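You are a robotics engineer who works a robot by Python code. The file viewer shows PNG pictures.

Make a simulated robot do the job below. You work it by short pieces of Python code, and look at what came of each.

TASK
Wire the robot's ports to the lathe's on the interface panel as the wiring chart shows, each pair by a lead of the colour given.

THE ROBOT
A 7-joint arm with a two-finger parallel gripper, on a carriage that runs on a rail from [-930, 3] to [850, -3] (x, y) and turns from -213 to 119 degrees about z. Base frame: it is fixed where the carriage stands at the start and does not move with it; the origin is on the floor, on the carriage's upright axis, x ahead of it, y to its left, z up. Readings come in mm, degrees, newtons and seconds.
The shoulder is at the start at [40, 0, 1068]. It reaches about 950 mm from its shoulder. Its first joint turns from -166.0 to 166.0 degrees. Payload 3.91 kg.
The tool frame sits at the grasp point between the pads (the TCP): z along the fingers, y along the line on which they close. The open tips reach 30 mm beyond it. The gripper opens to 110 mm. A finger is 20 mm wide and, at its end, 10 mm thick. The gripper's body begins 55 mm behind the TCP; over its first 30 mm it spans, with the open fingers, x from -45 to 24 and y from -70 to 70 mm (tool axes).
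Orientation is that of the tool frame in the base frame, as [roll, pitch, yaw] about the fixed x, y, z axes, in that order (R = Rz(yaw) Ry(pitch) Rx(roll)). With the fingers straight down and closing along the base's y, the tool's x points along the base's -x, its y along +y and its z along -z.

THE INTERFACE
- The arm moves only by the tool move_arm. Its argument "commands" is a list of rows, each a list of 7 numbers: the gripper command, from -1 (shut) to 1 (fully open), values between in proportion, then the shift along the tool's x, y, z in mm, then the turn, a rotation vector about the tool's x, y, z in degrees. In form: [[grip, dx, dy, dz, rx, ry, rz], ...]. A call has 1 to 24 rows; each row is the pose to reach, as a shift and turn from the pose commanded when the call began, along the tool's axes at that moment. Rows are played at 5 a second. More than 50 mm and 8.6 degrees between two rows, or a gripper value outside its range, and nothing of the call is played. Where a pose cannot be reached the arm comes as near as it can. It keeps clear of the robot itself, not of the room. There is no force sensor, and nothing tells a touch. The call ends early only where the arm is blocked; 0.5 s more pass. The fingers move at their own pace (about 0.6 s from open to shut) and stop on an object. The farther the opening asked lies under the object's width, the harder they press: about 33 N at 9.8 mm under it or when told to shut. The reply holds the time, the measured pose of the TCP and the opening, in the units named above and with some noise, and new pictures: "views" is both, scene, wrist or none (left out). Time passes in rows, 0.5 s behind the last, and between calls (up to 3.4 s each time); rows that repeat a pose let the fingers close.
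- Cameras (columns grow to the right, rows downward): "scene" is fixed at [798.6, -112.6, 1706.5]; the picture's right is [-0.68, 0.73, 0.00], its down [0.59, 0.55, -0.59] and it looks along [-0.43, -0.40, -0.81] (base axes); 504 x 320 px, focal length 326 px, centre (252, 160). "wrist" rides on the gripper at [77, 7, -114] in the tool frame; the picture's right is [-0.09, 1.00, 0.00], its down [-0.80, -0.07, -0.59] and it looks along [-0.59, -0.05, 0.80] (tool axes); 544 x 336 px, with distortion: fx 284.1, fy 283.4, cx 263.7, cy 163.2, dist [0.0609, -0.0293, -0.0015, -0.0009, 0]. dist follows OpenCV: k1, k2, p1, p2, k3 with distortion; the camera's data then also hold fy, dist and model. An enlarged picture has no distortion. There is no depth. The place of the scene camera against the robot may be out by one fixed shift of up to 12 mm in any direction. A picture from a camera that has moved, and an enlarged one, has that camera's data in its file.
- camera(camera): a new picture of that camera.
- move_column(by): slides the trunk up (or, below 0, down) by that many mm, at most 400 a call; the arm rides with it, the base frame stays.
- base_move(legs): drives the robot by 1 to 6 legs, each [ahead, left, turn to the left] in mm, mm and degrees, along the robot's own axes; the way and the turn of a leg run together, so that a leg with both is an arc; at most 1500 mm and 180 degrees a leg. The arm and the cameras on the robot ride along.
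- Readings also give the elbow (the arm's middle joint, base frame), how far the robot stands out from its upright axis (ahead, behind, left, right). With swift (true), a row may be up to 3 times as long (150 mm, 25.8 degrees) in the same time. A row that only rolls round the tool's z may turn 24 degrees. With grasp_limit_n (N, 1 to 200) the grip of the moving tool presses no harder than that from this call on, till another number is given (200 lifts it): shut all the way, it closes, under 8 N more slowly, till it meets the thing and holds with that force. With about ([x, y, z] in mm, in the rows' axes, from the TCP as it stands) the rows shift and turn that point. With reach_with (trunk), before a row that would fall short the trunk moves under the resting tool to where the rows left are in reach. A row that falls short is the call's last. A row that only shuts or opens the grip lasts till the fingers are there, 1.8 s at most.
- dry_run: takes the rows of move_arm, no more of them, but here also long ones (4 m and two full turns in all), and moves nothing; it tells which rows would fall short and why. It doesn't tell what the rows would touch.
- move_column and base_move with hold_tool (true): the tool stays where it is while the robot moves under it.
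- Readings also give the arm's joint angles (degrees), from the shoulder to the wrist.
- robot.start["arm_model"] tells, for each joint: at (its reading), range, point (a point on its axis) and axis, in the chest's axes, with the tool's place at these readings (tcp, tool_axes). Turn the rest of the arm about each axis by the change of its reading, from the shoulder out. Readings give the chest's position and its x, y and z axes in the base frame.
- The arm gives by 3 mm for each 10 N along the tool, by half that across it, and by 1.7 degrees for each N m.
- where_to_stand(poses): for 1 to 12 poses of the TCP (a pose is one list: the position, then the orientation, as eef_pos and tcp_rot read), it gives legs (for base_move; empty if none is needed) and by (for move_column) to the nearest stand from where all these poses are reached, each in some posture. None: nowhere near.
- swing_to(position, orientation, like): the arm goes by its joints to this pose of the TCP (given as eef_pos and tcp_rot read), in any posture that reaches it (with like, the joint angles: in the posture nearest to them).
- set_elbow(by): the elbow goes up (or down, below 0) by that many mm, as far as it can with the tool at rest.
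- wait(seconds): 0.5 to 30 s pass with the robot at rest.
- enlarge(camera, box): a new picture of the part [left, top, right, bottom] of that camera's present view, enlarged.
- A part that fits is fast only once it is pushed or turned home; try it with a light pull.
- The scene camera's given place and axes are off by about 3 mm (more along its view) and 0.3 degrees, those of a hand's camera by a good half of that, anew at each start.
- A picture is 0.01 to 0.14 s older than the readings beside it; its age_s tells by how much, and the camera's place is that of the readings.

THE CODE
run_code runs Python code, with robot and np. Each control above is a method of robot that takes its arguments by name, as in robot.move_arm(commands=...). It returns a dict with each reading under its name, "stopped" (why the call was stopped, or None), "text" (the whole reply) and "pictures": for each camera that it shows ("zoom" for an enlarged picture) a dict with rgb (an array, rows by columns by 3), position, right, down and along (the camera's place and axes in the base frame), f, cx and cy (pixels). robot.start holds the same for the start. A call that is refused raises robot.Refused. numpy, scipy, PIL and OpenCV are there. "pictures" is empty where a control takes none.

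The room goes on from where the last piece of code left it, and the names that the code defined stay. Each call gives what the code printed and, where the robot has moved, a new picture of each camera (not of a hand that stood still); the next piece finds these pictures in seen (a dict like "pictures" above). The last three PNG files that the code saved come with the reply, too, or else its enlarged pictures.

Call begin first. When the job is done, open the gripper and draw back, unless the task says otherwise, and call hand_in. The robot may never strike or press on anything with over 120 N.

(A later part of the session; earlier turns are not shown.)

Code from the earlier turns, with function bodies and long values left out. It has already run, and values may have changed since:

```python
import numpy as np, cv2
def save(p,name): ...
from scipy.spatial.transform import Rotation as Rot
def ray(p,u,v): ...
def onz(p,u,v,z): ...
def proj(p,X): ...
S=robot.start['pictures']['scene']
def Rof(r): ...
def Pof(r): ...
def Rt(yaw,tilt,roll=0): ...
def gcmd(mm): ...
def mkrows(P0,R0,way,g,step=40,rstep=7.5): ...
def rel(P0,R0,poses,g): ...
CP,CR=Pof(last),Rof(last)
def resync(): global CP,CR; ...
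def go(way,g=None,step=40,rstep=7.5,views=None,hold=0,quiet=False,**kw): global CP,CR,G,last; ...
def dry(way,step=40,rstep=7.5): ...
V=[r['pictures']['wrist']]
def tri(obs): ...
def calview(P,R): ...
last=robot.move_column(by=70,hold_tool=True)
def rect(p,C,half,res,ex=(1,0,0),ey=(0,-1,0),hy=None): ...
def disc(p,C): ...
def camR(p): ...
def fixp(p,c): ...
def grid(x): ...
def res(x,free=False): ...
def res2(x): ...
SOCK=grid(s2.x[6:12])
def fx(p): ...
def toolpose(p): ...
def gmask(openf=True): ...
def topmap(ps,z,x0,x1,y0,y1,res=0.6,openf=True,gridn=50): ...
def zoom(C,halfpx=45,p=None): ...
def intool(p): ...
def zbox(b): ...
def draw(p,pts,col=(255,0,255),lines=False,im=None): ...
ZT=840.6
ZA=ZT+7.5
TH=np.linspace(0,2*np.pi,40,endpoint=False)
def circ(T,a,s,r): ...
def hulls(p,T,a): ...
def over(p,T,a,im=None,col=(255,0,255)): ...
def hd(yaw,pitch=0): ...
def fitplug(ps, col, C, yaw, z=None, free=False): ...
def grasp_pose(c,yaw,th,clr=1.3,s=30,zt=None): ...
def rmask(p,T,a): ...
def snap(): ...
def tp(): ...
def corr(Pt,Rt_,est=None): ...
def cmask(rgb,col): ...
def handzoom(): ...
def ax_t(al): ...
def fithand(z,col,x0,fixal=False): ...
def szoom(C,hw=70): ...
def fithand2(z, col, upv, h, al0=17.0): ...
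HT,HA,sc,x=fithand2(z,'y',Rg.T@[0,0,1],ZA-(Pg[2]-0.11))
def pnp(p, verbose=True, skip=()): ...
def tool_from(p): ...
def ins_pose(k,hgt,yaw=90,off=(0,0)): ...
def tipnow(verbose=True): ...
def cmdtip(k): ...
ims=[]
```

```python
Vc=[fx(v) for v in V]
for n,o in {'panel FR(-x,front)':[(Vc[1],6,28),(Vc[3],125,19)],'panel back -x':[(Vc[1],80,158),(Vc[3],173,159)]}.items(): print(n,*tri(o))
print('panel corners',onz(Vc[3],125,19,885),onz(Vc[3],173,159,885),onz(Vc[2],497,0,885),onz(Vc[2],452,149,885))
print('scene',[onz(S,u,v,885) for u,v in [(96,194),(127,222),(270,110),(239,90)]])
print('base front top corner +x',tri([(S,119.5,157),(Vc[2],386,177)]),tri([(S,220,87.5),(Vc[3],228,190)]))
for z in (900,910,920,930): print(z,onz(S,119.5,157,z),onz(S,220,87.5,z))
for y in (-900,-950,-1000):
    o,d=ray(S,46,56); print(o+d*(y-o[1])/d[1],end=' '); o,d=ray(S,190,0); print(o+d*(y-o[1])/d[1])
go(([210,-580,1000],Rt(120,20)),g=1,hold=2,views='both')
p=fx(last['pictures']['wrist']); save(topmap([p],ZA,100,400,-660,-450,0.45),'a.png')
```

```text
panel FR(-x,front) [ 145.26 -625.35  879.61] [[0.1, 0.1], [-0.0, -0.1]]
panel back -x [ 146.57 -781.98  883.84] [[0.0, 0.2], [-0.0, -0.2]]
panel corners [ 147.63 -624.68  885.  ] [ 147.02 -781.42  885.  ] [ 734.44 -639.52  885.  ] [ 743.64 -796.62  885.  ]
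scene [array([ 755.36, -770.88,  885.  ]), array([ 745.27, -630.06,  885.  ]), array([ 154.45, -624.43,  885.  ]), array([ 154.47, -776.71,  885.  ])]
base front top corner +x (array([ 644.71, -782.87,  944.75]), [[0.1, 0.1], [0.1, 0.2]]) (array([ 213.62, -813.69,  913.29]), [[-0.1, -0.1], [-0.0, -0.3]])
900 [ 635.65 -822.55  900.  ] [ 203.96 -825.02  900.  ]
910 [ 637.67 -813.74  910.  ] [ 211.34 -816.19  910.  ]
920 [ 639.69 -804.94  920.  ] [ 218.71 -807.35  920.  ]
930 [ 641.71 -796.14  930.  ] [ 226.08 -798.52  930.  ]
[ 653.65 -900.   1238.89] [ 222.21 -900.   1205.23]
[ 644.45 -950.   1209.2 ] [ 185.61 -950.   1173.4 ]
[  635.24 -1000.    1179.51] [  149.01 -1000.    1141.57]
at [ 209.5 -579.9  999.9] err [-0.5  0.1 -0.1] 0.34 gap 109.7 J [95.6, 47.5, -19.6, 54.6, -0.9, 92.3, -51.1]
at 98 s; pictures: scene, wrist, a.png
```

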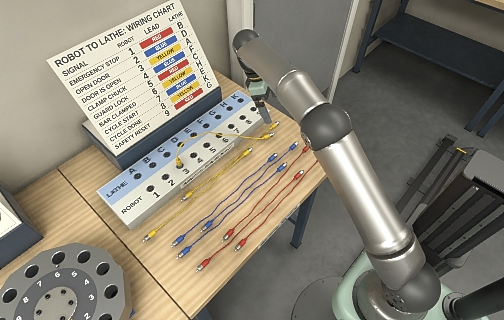

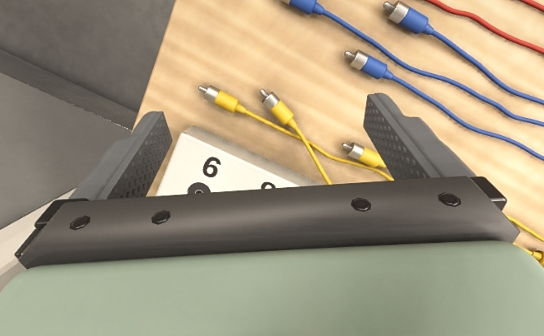

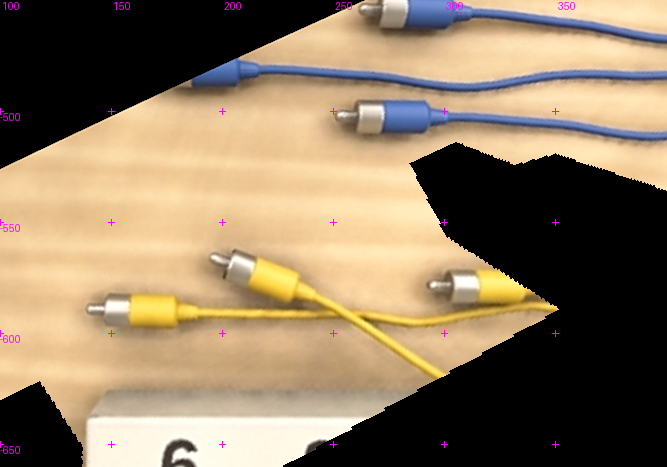

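```python
def locate(col,c,yw,hw=70,z=None):
    zp=zoom(np.r_[c[:2],ZA]+5*hd(yw),hw); c,yw,pt,sc=fitplug([zp],col,np.array(c,float),yw,z=z)
    print('plug',c,'yaw %.1f score %.2f'%(yw,sc))
    return c,yw,sc,over(zp,c+30*hd(yw),hd(yw))
def hover(col,c,yw,th,h=35,gap=25,via=()):
    c=np.r_[c[:2],ZA]; Pg,Rg=grasp_pose(c,yw,th)
    go(list(via)+[(Pg+[0,0,h],Rg)],g=gcmd(gap),step=30,hold=2,quiet=True)
    return locate(col,c,yw)
go((CP,CR),g=gcmd(25),quiet=True)
c,yw,sc,im=hover('y',np.array([222,-575.]),155,25,h=30,via=[([232,-578,960],Rt(155,25))])
save(im,'a.png')
```

```text
plug [ 222.   -575.31  848.1 ] yaw 158.8 score 0.98
at 100 s; pictures: scene, wrist, a.png
```

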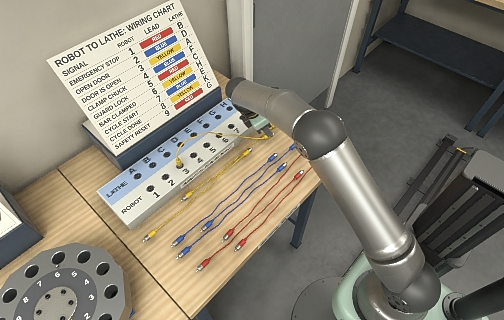

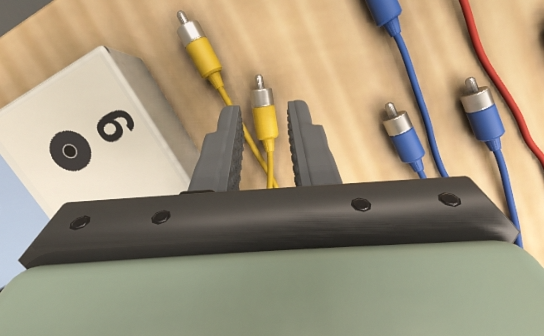

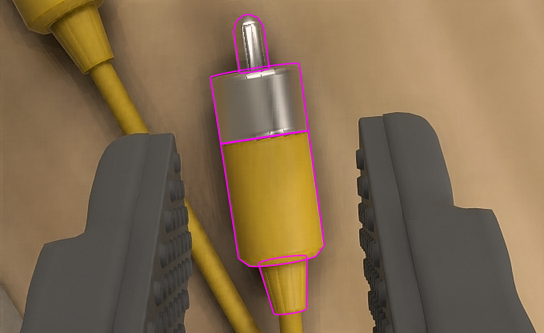

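```python
Pg,Rg=grasp_pose(c,yw,25,clr=4.5,s=27)
P1,R1=corr(Pg,Rg); go((P1+[0,0,8],R1),step=12,hold=1,quiet=True)
go(corr(Pg,Rg),step=4,hold=1,quiet=True); print(tp()[0]-Pg)
go((CP,CR),g=-1,hold=2)
i1=handzoom()['rgb']
go((CP+[0,0,22],CR),step=10,hold=1)
i2=handzoom()['rgb']
cn=np.array([262,-541,ZA]); Pn,Rn=grasp_pose(cn,178,25,clr=4.5,s=27)
go((Pn+[0,0,22],Rn),step=15,rstep=5,hold=1)
go(corr(Pn+[0,0,0.3],Rn),step=7,hold=2,views='both')
save(np.hstack([i1,i2,handzoom()['rgb']]),'a.png')
```

```text
[ 0.59 -0.18 -0.09]
at [ 225.7 -575.9  877.6] err [ 1.72  0.22 -0.31] 0.28 gap 13.5 J [89.8, 46.0, -16.3, 78.7, -15.2, 61.3, -73.0]
at [ 225.9 -576.2  900. ] err [ 1.92 -0.08  0.09] 0.28 gap 13.5 J [89.8, 44.3, -16.4, 77.9, -15.2, 63.6, -74.0]
at [ 268.2 -543.   898. ] err [ 3.07 -1.89 -0.52] 0.55 gap 13.5 J [85.9, 35.0, -14.3, 94.8, -21.8, 50.7, -81.8]
at [ 265.6 -540.   877. ] err [ 1.68 -0.25 -1.29] 0.34 gap 13.5 J [87.1, 36.1, -12.9, 96.4, -23.3, 47.7, -80.2]
at 107 s; pictures: scene, wrist, a.png
```

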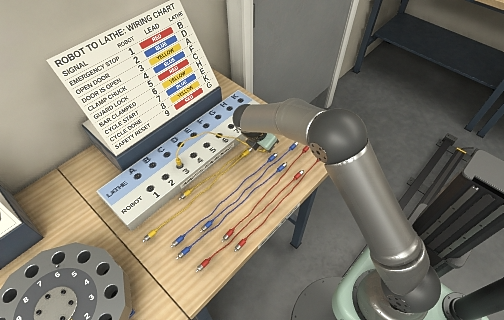

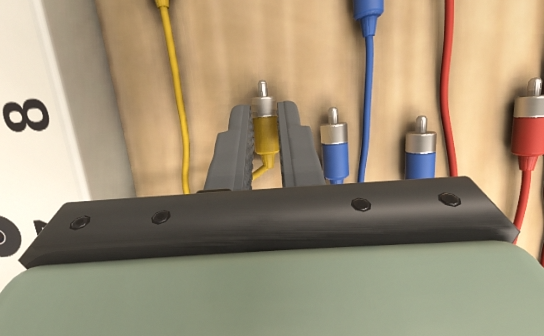

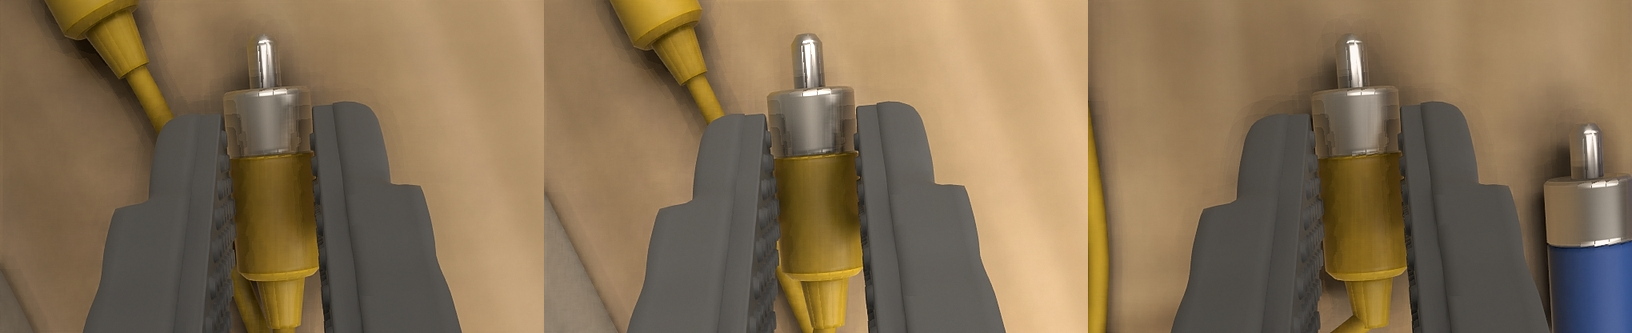

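```python
go((CP,CR),g=gcmd(24),hold=2,quiet=True)
c,yw,sc,i1=locate('y',cn,178)
way=[grasp_pose(c,yw,t,clr=10) for t in (25,35,45,55)]
go(way,step=10,rstep=5,hold=2,views='both')
c,yw,sc,i2=locate('y',c,yw)
save(np.hstack([i1,i2]),'a.png'); save(szoom([330,-580,870],60),'b.png')
```

```text
plug [ 261.67 -535.05  848.1 ] yaw 179.1 score 0.96
at [ 282.7 -536.4  875.3] err [ 1.29 -1.04 -0.7 ] 0.31 gap 24.5 J [65.1, 45.1, -28.7, 99.3, -45.1, 53.3, -54.3]
plug [ 262.59 -534.81  848.1 ] yaw 179.2 score 0.93
at 110 s; pictures: scene, wrist, a.png, b.png
```

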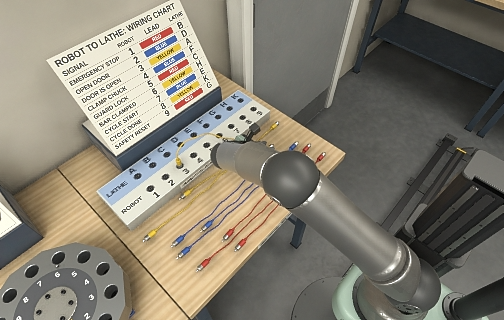

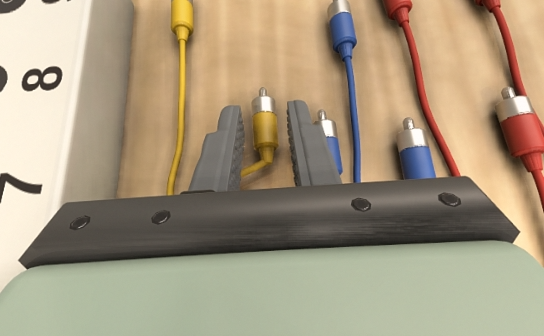

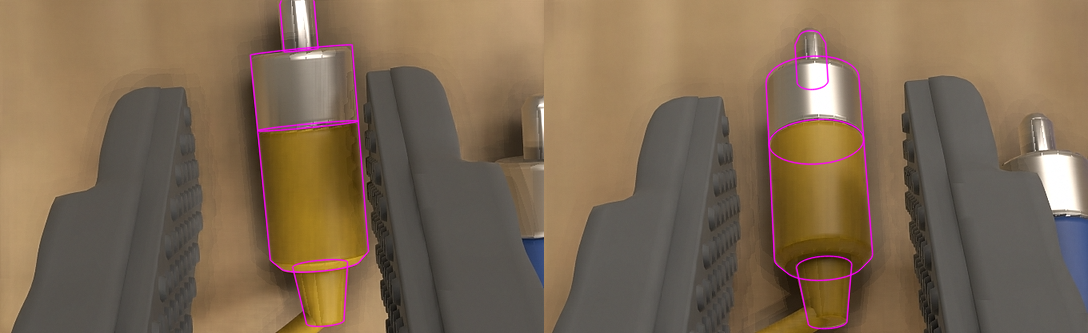

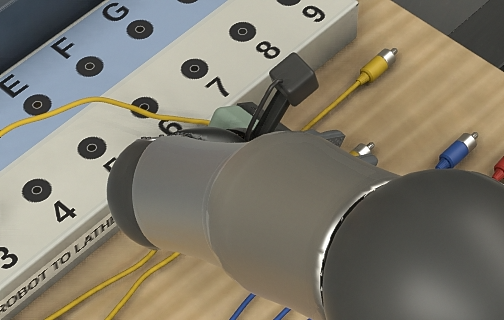

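```python
def grab(col,c,yw,th,clr=1.3,s=30,za=None):
    global HT,HA,HREF,HCOL
    za=ZA if za is None else za
    Pg,Rg=grasp_pose(np.r_[c[:2],za],yw,th,clr=clr,s=s)
    P1,R1=corr(Pg,Rg); go((P1+[0,0,4],R1),step=6,hold=1,quiet=True)
    e1=tp()[0]-Pg-[0,0,4]
    go(corr(Pg,Rg),step=4,hold=2,quiet=True); Pe,Re=tp(); e2=Pe-Pg
    go((CP,CR),g=-1,hold=2,quiet=True); Pe2,Re=tp()
    z=handzoom(); HREF=z; HCOL=col
    HT,HA,sc,x=fithand2(z,col,Re.T@[0,0,1],za-(Pe[2]+Pe2[2])/2)
    HT[1]=0.25
    print('grab err',e1,e2,Pe2-Pg,'gap',last['finger_gap'],'HT',HT,'sc %.2f'%sc,x)
    return over(z,HT,HA)
i1=grab('y',c,yw,55)
go((CP+[0,0,45],CR),step=15,hold=1,views='both')
save(np.hstack([i1,over(handzoom(),HT,HA)]),'a.png')
```

```text
grab err [ 0.09 -0.19 -0.19] [-1.99  0.04  0.78] [-1.78 -0.15  0.57] gap 13.8 HT [10.93  0.25 50.11] sc 0.86 [17.28  0.01]
at [ 278.2 -535.2  911.5] err [ 1.05  0.53 -1.13] 0.27 gap 13.8 J [64.8, 41.2, -29.6, 99.4, -45.5, 55.3, -57.4]
at 114 s; pictures: scene, wrist, a.png
```

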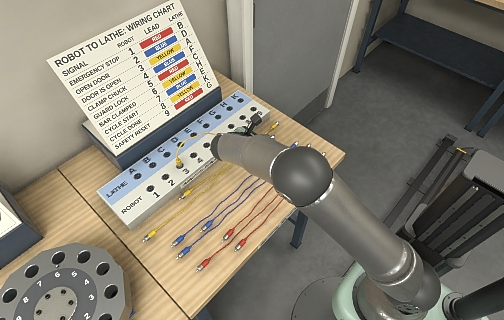

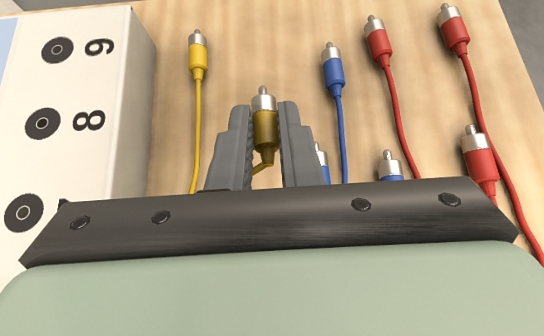

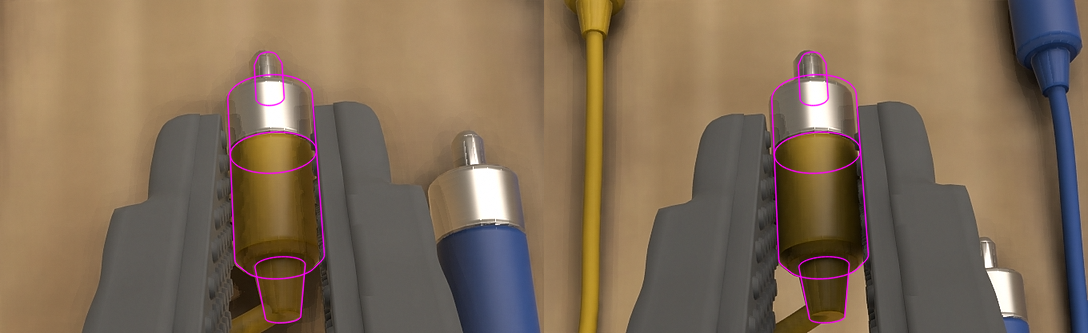

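```python
HT[1]=-0.2
PA,RA=ins_pose('A',25,yaw=75); print(PA)
go([([300,-530,970],Rt(170,40)),([400,-520,1000],Rt(130,0)),([540,-540,1000],Rt(90,-30))],step=25,rstep=5,hold=1,views='both')
save(last['pictures']['wrist'],'a.png'); save(szoom([500,-640,920],90),'b.png')
go([([640,-600,985],RA),(PA+[0,30,15],RA)],step=20,rstep=5,hold=2,views='both')
save(szoom([580,-700,920],80),'c.png')
```

```text
[ 634.58 -720.71  957.34]
at [ 540.3 -542.6 1001.2] err [ 0.3 -2.6  1.2] 0.46 gap 13.8 J [48.9, 16.4, -29.3, 109.0, 2.2, 27.3, 13.1]
at [ 635.  -691.6  972.2] err [ 0.42 -0.89 -0.14] 0.20 gap 13.8 J [48.1, 45.4, -32.3, 71.3, 2.7, 39.1, 36.5]
at 123 s; pictures: scene, wrist, a.png, b.png, c.png
```

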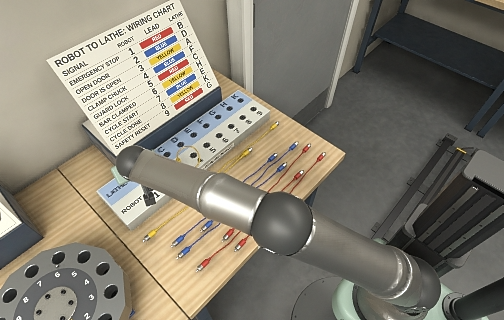

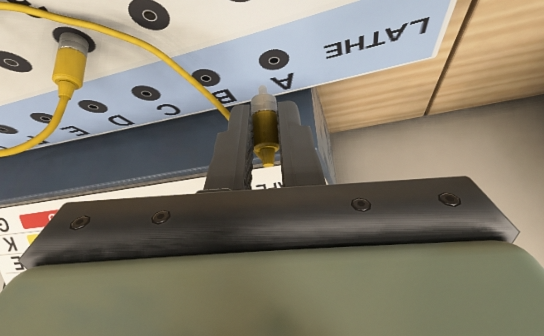

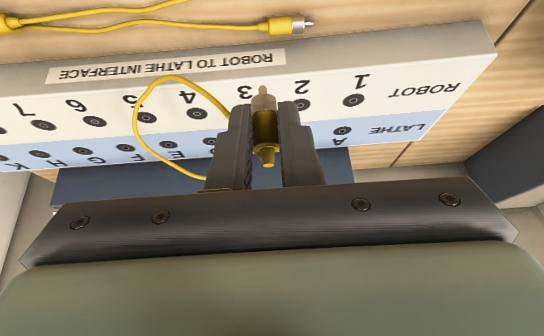

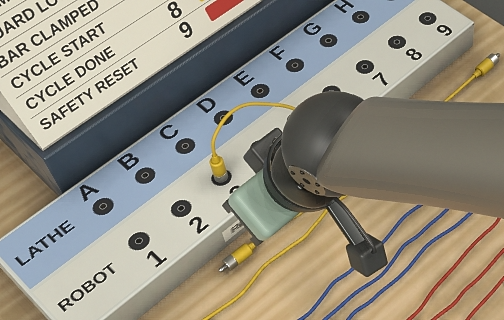

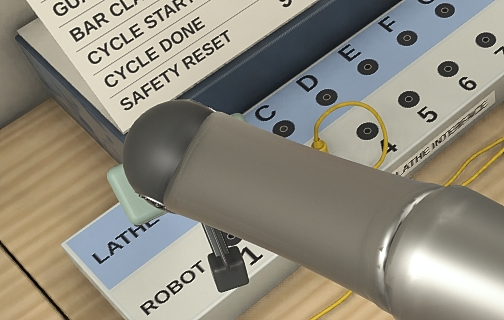

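```python
def align(k,yaw,h0=18,pic=True):
    P,R=ins_pose(k,h0,yaw); go((P,R),step=15,rstep=5,hold=2,quiet=True)
    Pe,Re,T,A,x=tipnow(False)
    for h in (5,2.5,2.5,2.5):
        go(corr(*ins_pose(k,h,yaw),(Pe,Re)),step=6,hold=2,quiet=True)
        Pe,Re,T,A,x=tipnow(h<3); e=T-SOCK[k]; print('tip',e,A)
        if h<3 and np.hypot(*e[:2])<0.6: break
    z=fixp(fx(zbox([185,40,345,170])),x)
    return draw(z,[SOCK[k]],im=over(z,T,A))
i1=align('A',75)
save(np.hstack([i1,handzoom()['rgb']]),'a.png')
```

```text
tip [ 1.1  -0.13  5.35] [-0. -0. -1.]
pnp A2CD [-1.6   0.05 -0.38  0.04 -0.03 -0.04] rms 0.06
tip [-0.34 -0.05  2.98] [-0. -0. -1.]
at 126 s; pictures: scene, wrist, a.png
```

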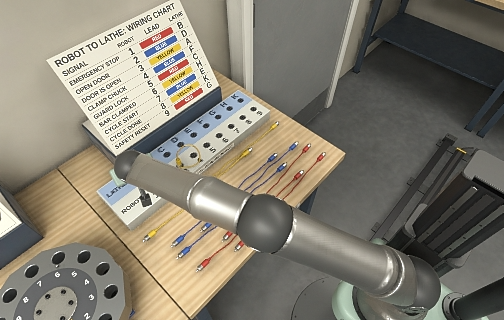

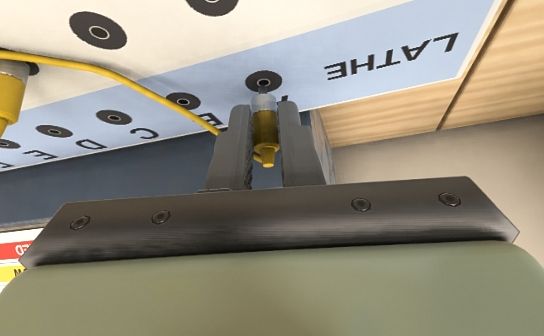

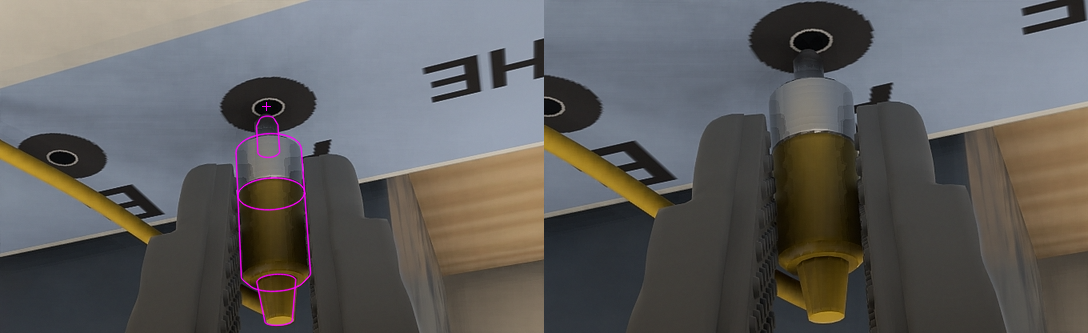

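```python
def push(k,extra=0):
    Pe,Re,T,A,x=tipnow(False); h=T[2]-SOCK[k][2]; base=CP.copy()-[0,0,h]   # command at which the tip is at panel level
    go((base+[0,0,-3],CR),step=1.5,hold=1,quiet=True)
    Pe,Re,T,A,x=tipnow(False); e=T-SOCK[k]; print(' entry',e)
    go((base+[0,0,-16.5-extra],CR),step=2,hold=2,quiet=True)
    Pe,Re,T,A,x=tipnow(False); e1=T-SOCK[k]; print(' pushed',e1,A)
    go((base+[0,0,-7.2],CR),step=2.5,hold=2,quiet=True)
    Pe,Re,T,A,x=tipnow(False); e2=T-SOCK[k]; print(' pulled',e2,A)
    z=fixp(fx(zbox([185,70,345,170])),x); im=draw(z,np.vstack([circ(SOCK[k],np.array([0,0,-1.]),0,7.5)[::5]]),im=z['rgb'])
    go((base+[0,0,-8.6],CR),hold=1,quiet=True)
    return e1,e2,im
e1,e2,im=push('A'); save(im,'a.png')
```

```text
entry [ 0.28 -0.38 -1.42]
 pushed [ 0.2  -0.47 -9.14] [-0.   -0.01 -1.  ]
 pulled [ 0.49 -0.13 -8.85] [-0.  0. -1.]
at 130 s; pictures: scene, wrist, a.png
```

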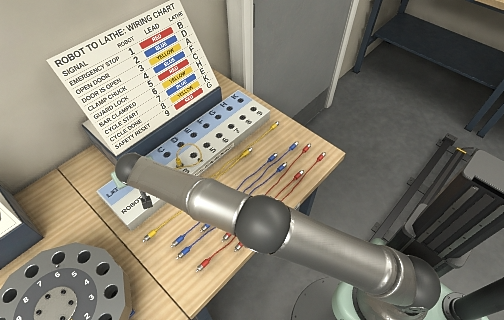

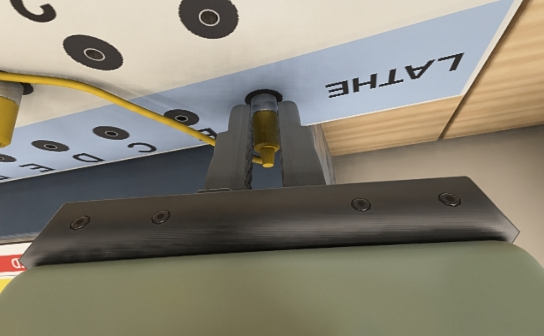

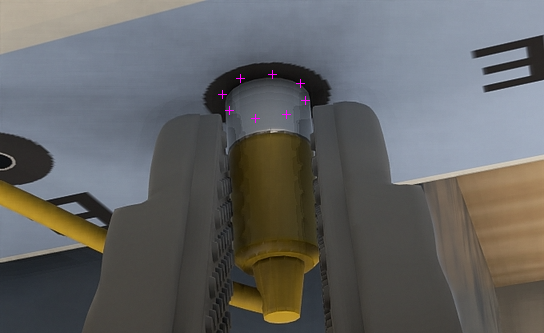

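```python
def release(gap=24,back=45,up=50):
    go((CP,CR),g=gcmd(gap),hold=2,quiet=True)
    go([(CP-CR[:,2]*20,CR),(CP-CR[:,2]*back,CR),(CP-CR[:,2]*(back+up),CR)],step=12,hold=1,quiet=True,views='wrist')
    return last['pictures']['wrist']
p=release(); save(p,'a.png')
go([([560,-560,1040],Rt(90,-20)),([300,-430,1060],Rt(90,-10))],hold=2,views='both')
save(szoom([540,-690,900],60),'b.png')
```

```text
at [ 301.2 -428.  1059. ] err [ 1.2  2.  -1. ] 0.10 gap 23.6 J [71.5, 4.1, -36.4, 109.4, 6.8, 57.8, -21.3]
at 137 s; pictures: scene, wrist, a.png, b.png
```

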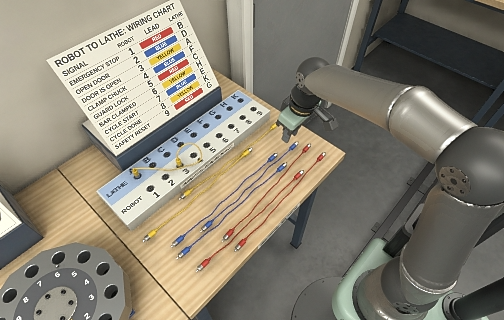

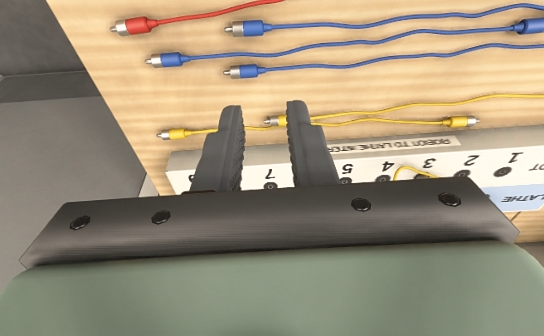

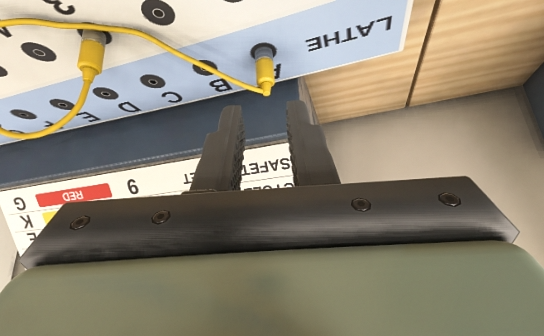

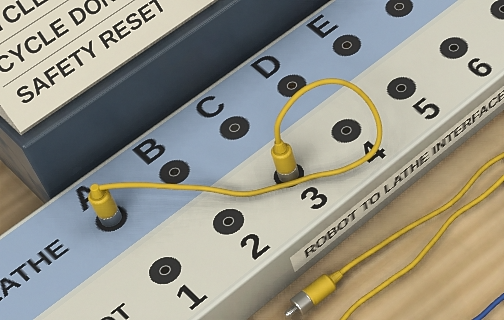

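```python
DONE={'3':'y','A':'y'}
def boxpts(x0,x1,y0,y1,z0,z1,d=6):
    g=[np.linspace(a,b,max(2,int(abs(b-a)/d)+1)) for a,b in((x0,x1),(y0,y1),(z0,z1))]
    X=np.stack(np.meshgrid(*g),-1).reshape(-1,3)
    return X[np.isin(X[:,0],[x0,x1])|np.isin(X[:,1],[y0,y1])|np.isin(X[:,2],[z0,z1])]
def handpts(gap):
    g=gap/2
    cyl=np.array([[50*np.cos(t),50*np.sin(t),z] for t in TH for z in range(-260,-129,10)])
    return dict(tips=np.vstack([boxpts(-10,10,g,g+10,5,30),boxpts(-10,10,-g-10,-g,5,30)]),fing=np.vstack([boxpts(-12,12,g,g+18,-55,5),boxpts(-12,12,-g-18,-g,-55,5)]),
      rail=boxpts(-24,24,-72,72,-85,-55),body=boxpts(-32,32,-70,70,-130,-85),house=boxpts(-45,-20,-24,24,-105,-55),cam=boxpts(62,105,-13,27,-148,-102),wrist=cyl)
def dbox(X,lo,hi): 
    d=np.maximum(np.array(lo)-X,X-np.array(hi)); return np.linalg.norm(np.maximum(d,0),axis=1)+np.minimum(d.max(1),0)
def clear(P,R,gap=25,skip=()):
    out=[]
    for n,X in handpts(gap).items():
        X=P+X@R.T
        ob={'panel':dbox(X,[146,-784,800],[747,-625,885]),'stand':dbox(X,[205,-950,800],[650,-795,935]),'chart':((X-[0,-815,925])@np.array([0,0.94,0.34]))+1000*((X[:,0]>690)|(X[:,0]<150))}
        if n!='tips': ob['bench']=X[:,2]-ZT
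        for k in DONE:
            if k not in skip: s=SOCK[k]; ob['p'+k]=dbox(X,s+[-7.5,-7.5,0],s+[7.5,7.5,41])
        out+=[(round(float(d.min()),1),n,o) for o,d in ob.items() if not(o=='bench' and n=='fing')]
    return sorted(out)[:3]
c=np.array([172,-443,ZA]); print(clear(*grasp_pose(c,182,55)))
for yw in (110,125,135): print(yw,clear(*ins_pose('1',-9,yw)))
c,yw,sc,im=hover('r',c,183,55,via=[([230,-443,960],Rt(170,35))]); save(im,'a.png')
```

```text
[(21.4, 'house', 'bench'), (38.6, 'rail', 'bench'), (49.2, 'body', 'bench')]
110 [(8.0, 'tips', 'panel'), (27.3, 'fing', 'panel'), (45.1, 'tips', 'pA')]
125 [(8.0, 'tips', 'panel'), (27.3, 'fing', 'panel'), (30.2, 'rail', 'p3')]
135 [(8.0, 'tips', 'panel'), (27.3, 'fing', 'panel'), (28.7, 'rail', 'p3')]
plug [ 174.99 -441.42  848.1 ] yaw 183.6 score 0.92
at 141 s; pictures: scene, wrist, a.png
```

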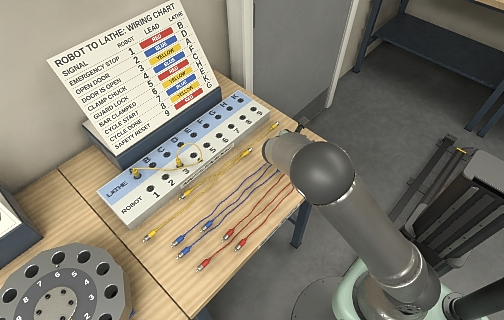

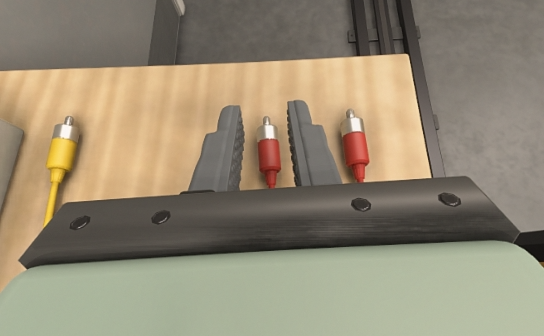

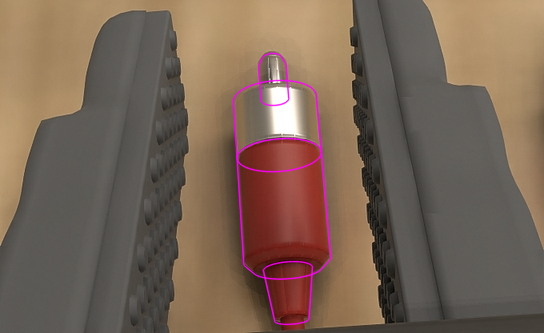

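```python
def grab(col,c,yw,th,clr=1.3,s=30,za=None):
    global HT,HA,HREF,HCOL
    za=ZA if za is None else za
    Pg,Rg=grasp_pose(np.r_[c[:2],za],yw,th,clr=clr,s=s)
    P1,R1=corr(Pg,Rg); go((P1+[0,0,5],R1),step=8,hold=1,quiet=True)
    c,yw,sc,i0=locate(col,c,yw,z=za)
    Pg,Rg=grasp_pose(np.r_[c[:2],za],yw,th,clr=clr,s=s)
    go(corr(Pg,Rg),step=4,hold=2,quiet=True); Pe,Re=tp(); e2=Pe-Pg
    go((CP,CR),g=-1,hold=2,quiet=True); Pe2,Re=tp()
    z=handzoom(); HREF=z; HCOL=col
    HT,HA,sc,x=fithand2(z,col,Re.T@[0,0,1],za-(Pe[2]+Pe2[2])/2)
    HT[1]=np.clip(HT[1],-0.3,0.3)
    print('grab err',e2,Pe2-Pg,'gap',last['finger_gap'],'HT',HT,'sc %.2f'%sc,x)
    return over(z,HT,HA)
i1=grab('r',c,yw,55)
go([(CP+[8,0,40],CR)],step=15,hold=1,quiet=True); i2=over(handzoom(),HT,HA)
go([([270,-450,990],Rt(180,30)),([420,-490,1040],Rt(160,-15)),([570,-560,1030],Rt(130,-35))],step=25,rstep=5,hold=1,views='both')
save(np.hstack([i1,i2,over(handzoom(),HT,HA)]),'a.png')
```

```text
plug [ 175.68 -440.63  848.1 ] yaw 183.9 score 0.87
grab err [ 1.14 -2.22  0.24] [ 0.18 -1.46  0.15] gap 13.3 HT [11.33 -0.13 49.75] sc 0.89 [17.2  -0.13]
at [ 572.  -561.1 1029.8] err [ 2.  -1.1 -0.2] 0.22 gap 13.3 J [67.2, 16.7, -15.3, 103.3, 39.2, 35.6, -58.6]
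at 151 s; pictures: scene, wrist, a.png
```

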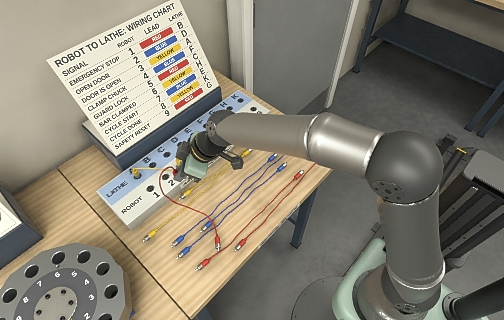

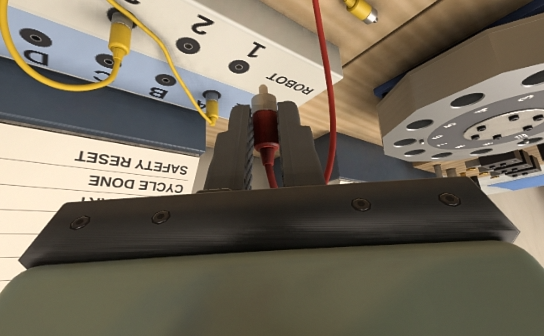

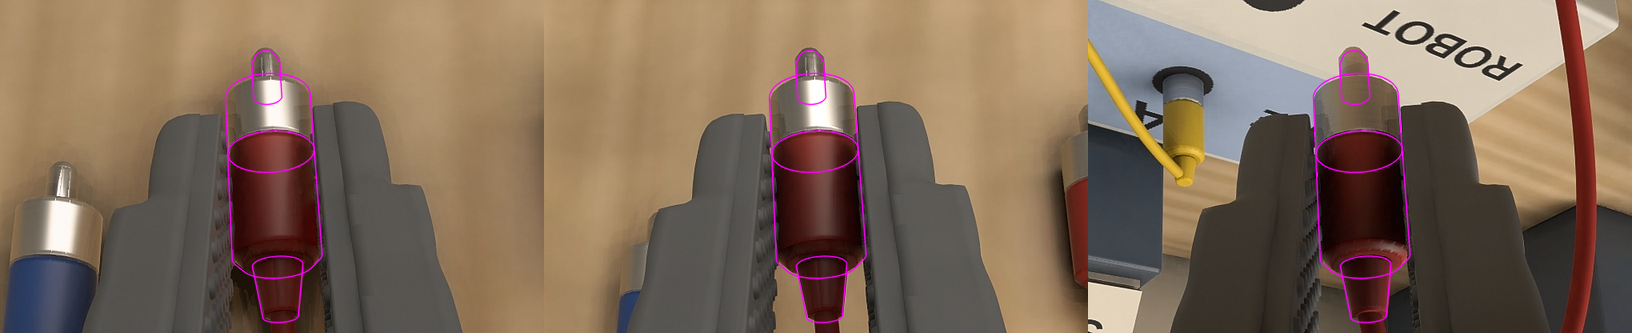

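```python
P,R=ins_pose('1',45,120); go((P,R),step=20,rstep=5,quiet=True)
i1=align('1',120); save(i1,'a.png')
```

```text
tip [-0.22  0.67  5.47] [-0. -0. -1.]
pnp 12 [-0.26  0.37 -0.48 -0.01 -0.   -0.01] rms 0.03
tip [-0.96  0.08  2.49] [-0. -0. -1.]
pnp 12C [-0.57  1.11  0.25 -0.01 -0.06  0.04] rms 0.07
tip [0.66 0.11 2.38] [-0. -0. -1.]
pnp 12C [-0.06  1.39 -1.48 -0.01 -0.14  0.07] rms 0.08
tip [0.85 0.34 2.23] [ 0.01  0.01 -1.  ]
at 157 s; pictures: scene, wrist, a.png
```

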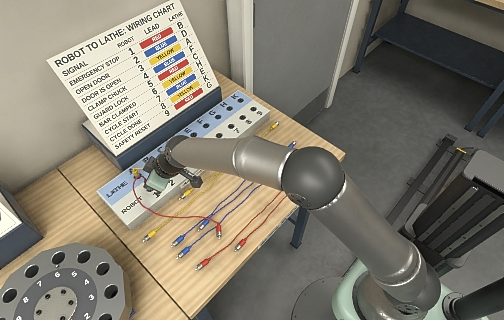

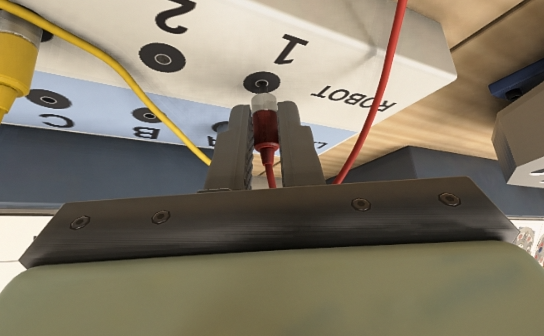

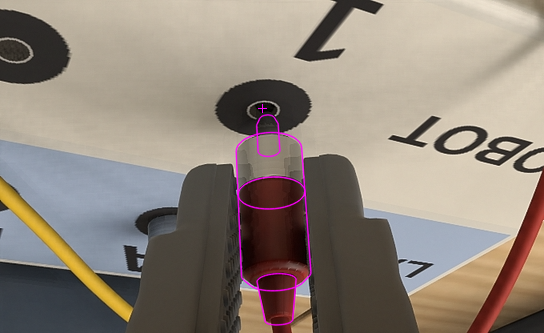

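```python
def trim(k,h=2.5,n=3,tol=0.5):
    for i in range(n+1):
        Pe,Re,T,A,x=tipnow(False); e=T-SOCK[k]; print('tip',e)
        if (np.hypot(*e[:2])<tol and abs(e[2]-h)<1.5) or i==n: break
        go((CP-0.8*(e-[0,0,h]),CR),step=6,hold=2,quiet=True)
    return T,A,x
def align(k,yaw,h0=18):
    P,R=ins_pose(k,h0,yaw); go((P,R),step=15,rstep=5,hold=2,quiet=True)
    Pe,Re,T,A,x=tipnow(False)
    go(corr(*ins_pose(k,4,yaw),(Pe,Re)),step=6,hold=2,quiet=True)
    T,A,x=trim(k); pnp(snap())
    z=fixp(fx(zbox([185,40,345,170])),x)
    return draw(z,[SOCK[k]],im=over(z,T,A))
trim('1')
e1,e2,im=push('1'); save(im,'a.png')
```

```text
tip [0.85 0.34 2.23]
tip [-0.7  -0.25  2.73]
tip [-0.65 -0.3   2.83]
tip [ 0.8  -0.42  2.6 ]
 entry [ 0.59 -0.42 -0.94]
 pushed [ 0.51 -0.31 -8.07] [ 0.01 -0.01 -1.  ]
 pulled [ 0.54 -0.98 -8.26] [ 0.01  0.01 -1.  ]
at 165 s; pictures: scene, wrist, a.png
```

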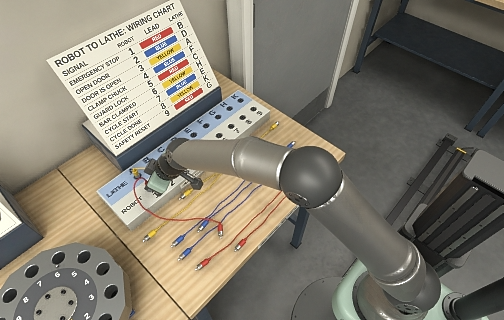

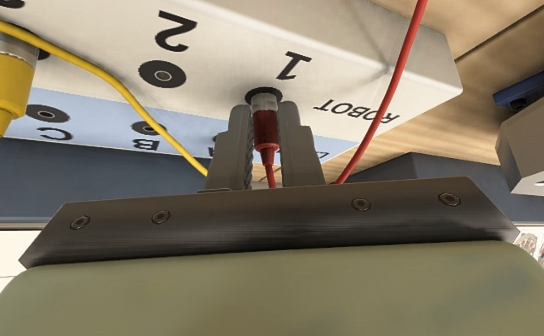

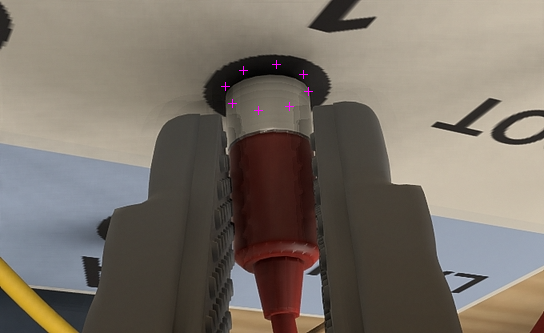

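```python
ims=[]
for dz in (0,-9,9):
    go((CP+[0,0,dz],CR),step=2,hold=2,quiet=True)
    Pe,Re,T,A,x=tipnow(); print(dz,T-SOCK['1'],A)
    ims.append(zbox([220,75,310,131])['rgb'])
save(np.hstack(ims),'a.png')
```

```text
pnp 2 [ 0.25 -0.93 -0.15  0.03  0.01  0.01] rms 0.01
0 [ 0.52 -1.03 -8.27] [ 0.01  0.01 -1.  ]
pnp 2 [-1.5   0.4  -0.25 -0.01 -0.04 -0.01] rms 0.02
-9 [ 0.55 -1.04 -8.49] [ 0.02 -0.01 -1.  ]
pnp 2C [-0.35 -0.17 -0.98  0.03 -0.1   0.07] rms 0.07
9 [ 0.35 -0.05 -7.7 ] [ 0.  0. -1.]
at 169 s; pictures: scene, wrist, a.png
```

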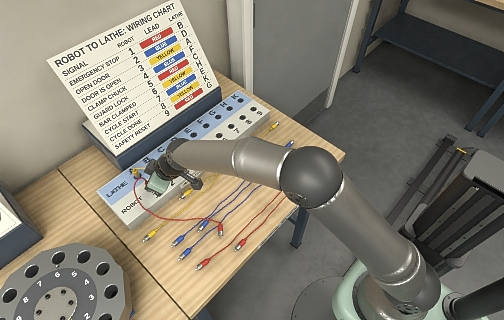

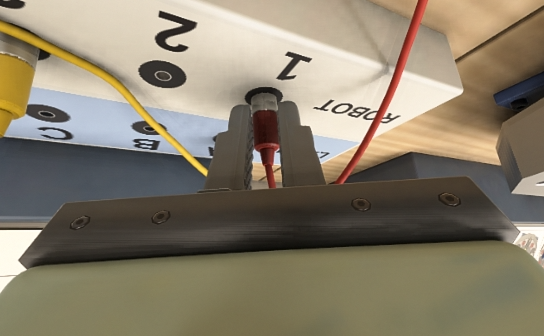

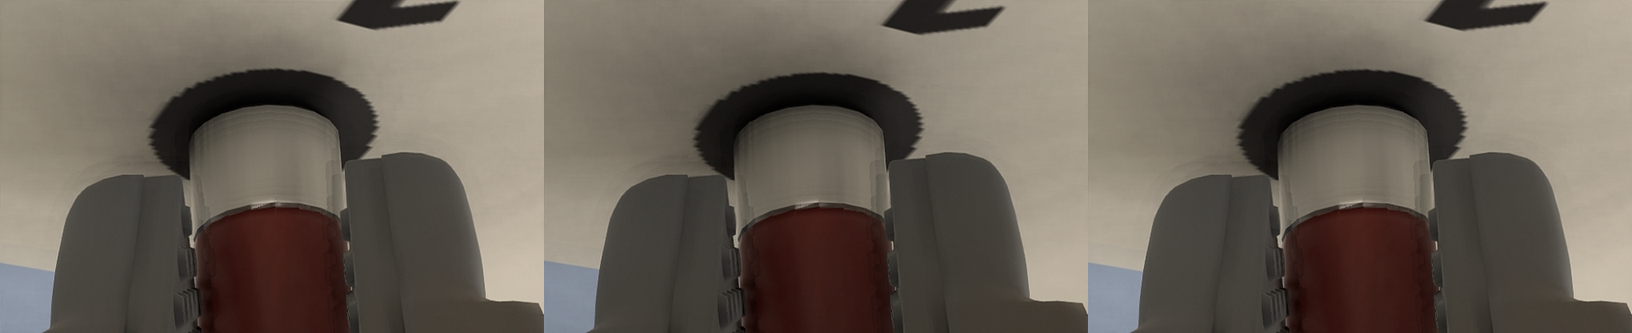

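```python
DONE['1']='r'
p=release(); 
go(([575,-575,960],Rt(90,-35)),step=20,hold=2,views='both')
def seat(ks,hw=24):
    p,x=pnp(snap(),skip=DONE); ims=[]
    for k in ks:
        C=SOCK[k]+[0,0,18]; d=np.linalg.norm(C-p['position']); z=fixp(zoom(C,45,p),x)
        T=SOCK[k]-[0,0,8.3]; im=over(z,T,np.array([0,0,-1.])); u,v=proj(z,C).astype(int); u=int(np.clip(u,110,434))
        ims.append(np.hstack([z['rgb'][:,u-110:u+110],im[:,u-110:u+110]]))
    return np.hstack(ims)
save(seat('31A'),'a.png')
```

```text
at [ 577.2 -576.1  960.2] err [ 2.2 -1.1  0.2] 0.50 gap 23.8 J [35.4, 28.6, -44.4, 106.8, 26.5, 19.3, -2.8]
pnp 24D5E6FG [-0.2   0.22 -1.33  0.   -0.02  0.05] rms 0.08
at 174 s; pictures: scene, wrist, a.png
```

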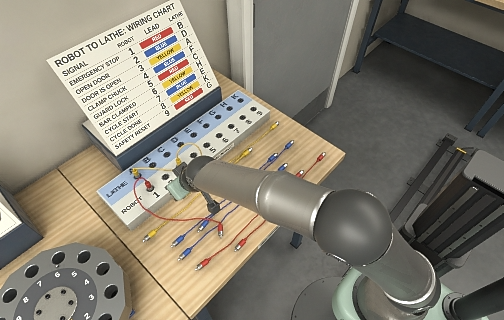

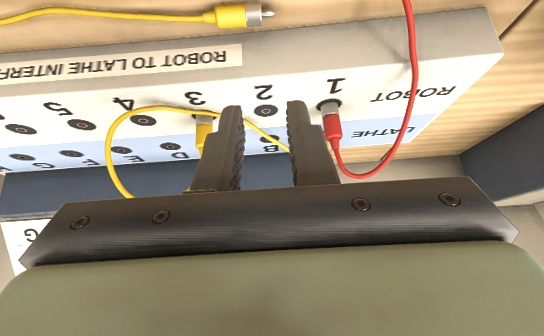

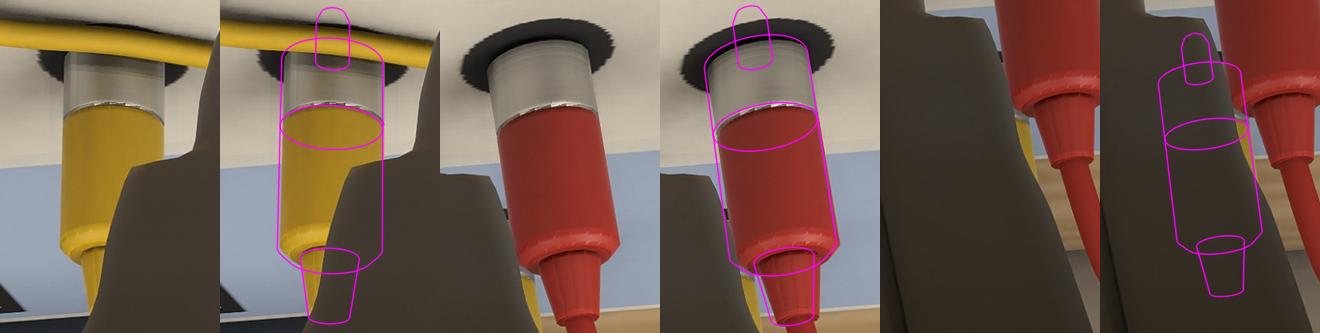

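```python
P,R=ins_pose('1',-7.7,110)
go([(P-R[:,2]*70,R),(P-R[:,2]*30,R)],g=gcmd(25),step=15,rstep=5,hold=2,quiet=True)
Pe,Re,T,A,x=tipnow(); P1,R1=corr(P,R,(Pe,Re)); go((P1,R1),step=8,hold=2,quiet=True)
trim('1',h=-7.7,n=2)
go((CP,CR),g=-1,hold=2); N0,NR=CP.copy(),CR.copy()
ims=[zbox([220,75,310,131])['rgb']]
def rock(P,R,ax,deg):
    T=P+R@HT; Q=Rot.from_rotvec(np.radians(deg)*np.array(ax,float)).as_matrix(); return T-Q@R@HT,Q@R
Pp=N0+[0,0,-8]; go((Pp,NR),step=2,hold=2,quiet=True); ims.append(zbox([220,75,310,131])['rgb']); print(tipnow()[2]-SOCK['1'])
e1=NR[:,1]; e2=np.cross([0,0,1.],e1)
go([rock(Pp,NR,ax,d) for ax,d in ((e1,1.5),(e1,1.5),(e2,1.5),(e2,1.5),(e1,-1.5),(e1,-1.5),(e2,-1.5),(e2,-1.5),(e1,0))],hold=2,quiet=True)
ims.append(zbox([220,75,310,131])['rgb']); print(tipnow()[2]-SOCK['1'])
go((N0,NR),step=2,hold=2,quiet=True); ims.append(zbox([220,75,310,131])['rgb']); print(tipnow()[2]-SOCK['1'])
save(np.hstack([i[:,120:420] for i in ims]),'a.png')
```

```text
pnp 2C [-2.1  -0.79  0.05  0.03  0.01 -0.03] rms 0.08
tip [-0.59 -0.15 -8.01]
tip [ 0.31  0.46 -8.06]
tip [-0.52 -0.32 -6.98]
at [ 624.2 -657.6  926.5] err [ 1.37 -0.86  1.56] 0.18 gap 13.7 J [59.7, 37.5, -18.8, 89.4, 34.7, 22.4, -30.9]
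pnp 2C [-1.22  0.27  0.19  0.   -0.01  0.  ] rms 0.04
[ 0.04 -0.6  -7.09]
pnp 2C [-0.27  1.13  0.26 -0.04  0.01 -0.02] rms 0.02
[ 0.23 -0.43 -7.17]
pnp 2C [-0.38 -0.4   0.23  0.03 -0.01  0.04] rms 0.04
[ 0.19 -0.45 -7.2 ]
at 184 s; pictures: scene, wrist, a.png
```

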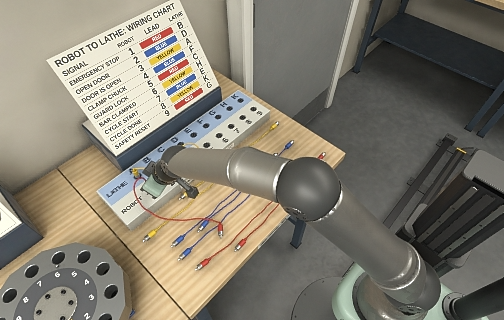

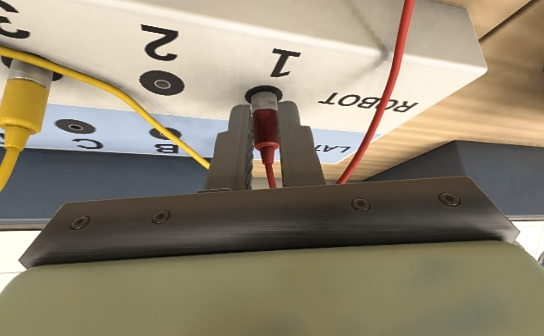

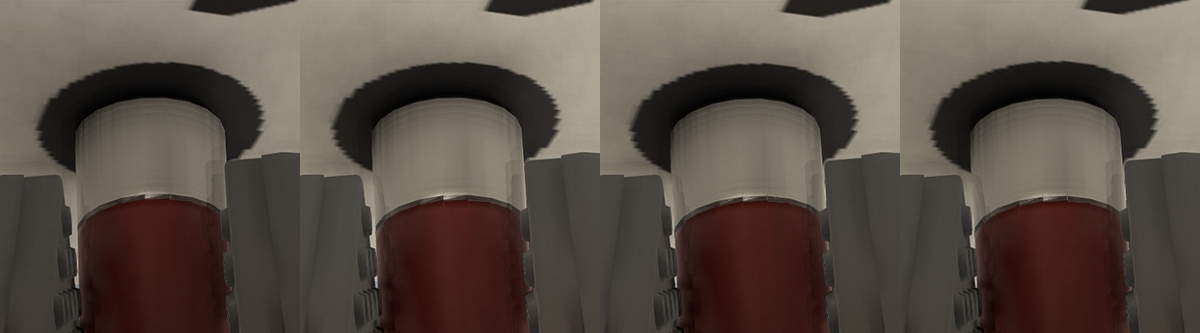

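```python
ims=[]
for dz in (2.5,4):
    go((N0+[0,0,dz],NR),step=1,hold=2); ims.append(zbox([220,75,310,131])['rgb']); print(tipnow()[2]-SOCK['1'])
go((N0,NR),step=2,hold=2,quiet=True); ims.append(zbox([220,75,310,131])['rgb'])
save(np.hstack([i[:,120:420] for i in ims]),'a.png')
```

```text
at [ 624.3 -658.3  926.1] err [ 1.47 -1.56 -1.34] 0.28 gap 13.7 J [59.3, 37.7, -19.3, 88.9, 34.0, 23.2, -29.8]
pnp 2C [-0.95  0.18 -0.89 -0.01 -0.06 -0.03] rms 0.03
[ 0.18 -0.28 -6.9 ]
at [ 623.8 -657.6  926.4] err [ 0.97 -0.86 -2.54] 0.46 gap 13.7 J [59.2, 37.7, -19.5, 88.7, 33.9, 23.5, -29.6]
pnp 2C [-1.04 -0.21  0.04 -0.    0.02 -0.04] rms 0.06
[ 0.23 -0.2  -6.07]
at 187 s; pictures: scene, wrist, a.png
```

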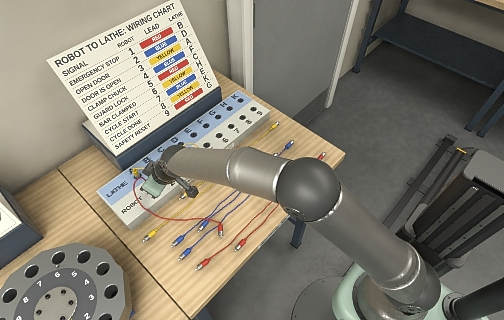

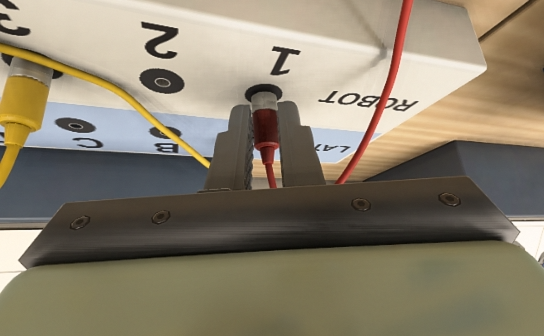

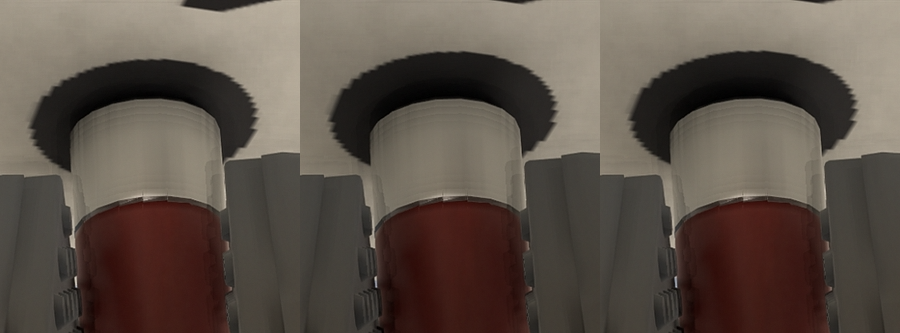

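```python
ims=[]
for dz in (-3,-5,-7,-9,-12,0):
    go((N0+[0,0,dz],NR),step=1,hold=2,quiet=True); ims.append(zbox([220,75,310,131])['rgb']); Pe,Re,T,A,x=tipnow(False); print(dz,T-SOCK['1'],A)
save(np.hstack([i[:240,140:400] for i in ims]),'a.png')
```

```text
-3 [ 0.29 -0.51 -5.95] [ 0.  0. -1.]
-5 [ 0.29 -0.72 -6.1 ] [ 0. -0. -1.]
-7 [ 0.47 -0.72 -5.87] [ 0.   -0.01 -1.  ]
-9 [ 0.41 -1.61 -6.99] [ 0.   -0.01 -1.  ]
!!! STOP None [ 1.57 -2.36 12.96] 1.318635009788985
t: 192.2
eef_pos: [624.4, -659.1, 925.9]
tcp_rot: [-180.0, 36.1, 110.2]
finger_gap: 13.6
joint angles: [60.5, 37.4, -17.5, 89.9, 35.1, 20.6, -31.4]
elbow: [532.3, -233.6, 1267.3]
joints allow a turn about the tool's z of: [220.0, -220.0]
trunk travel left (down, up): [-433.0, 157.0]
robot x, y, heading: [378.0, -3.2, -0.8]
stands out: [682.0, 1519.0, 221.0, 684.0]
chest position: [378.4, -0.8, 989.2]
chest axes: [[1.0, -0.0098, 0.0003], [0.0098, 1.0, -0.0011], [-0.0003, 0.0011, 1.0]]
Traceback (most recent call last):
  File "code45", line 4, in <module>
    go((N0+[0,0,dz],NR),step=1,hold=2,quiet=True); ims.append(zbox([220,75,310,131])['rgb']); Pe,Re,T,A,x=tipnow(False); print(dz,T-SOCK['1'],A)
    ~~^^^^^^^^^^^^^^^^^^^^^^^^^^^^^^^^^^^^^^^^^^^
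  File "code5", line 39, in go
    print('!!! STOP',last['stopped'],e,er); print(last['text']); resync(); raise RuntimeError('stopped')
                                                                           ^^^^^^^^^^^^^^^^^^^^^^^^^^^^^
RuntimeError: stopped
at 192 s; pictures: scene, wrist, 325_zoom.png, 328_zoom.png, 331_zoom.png
```

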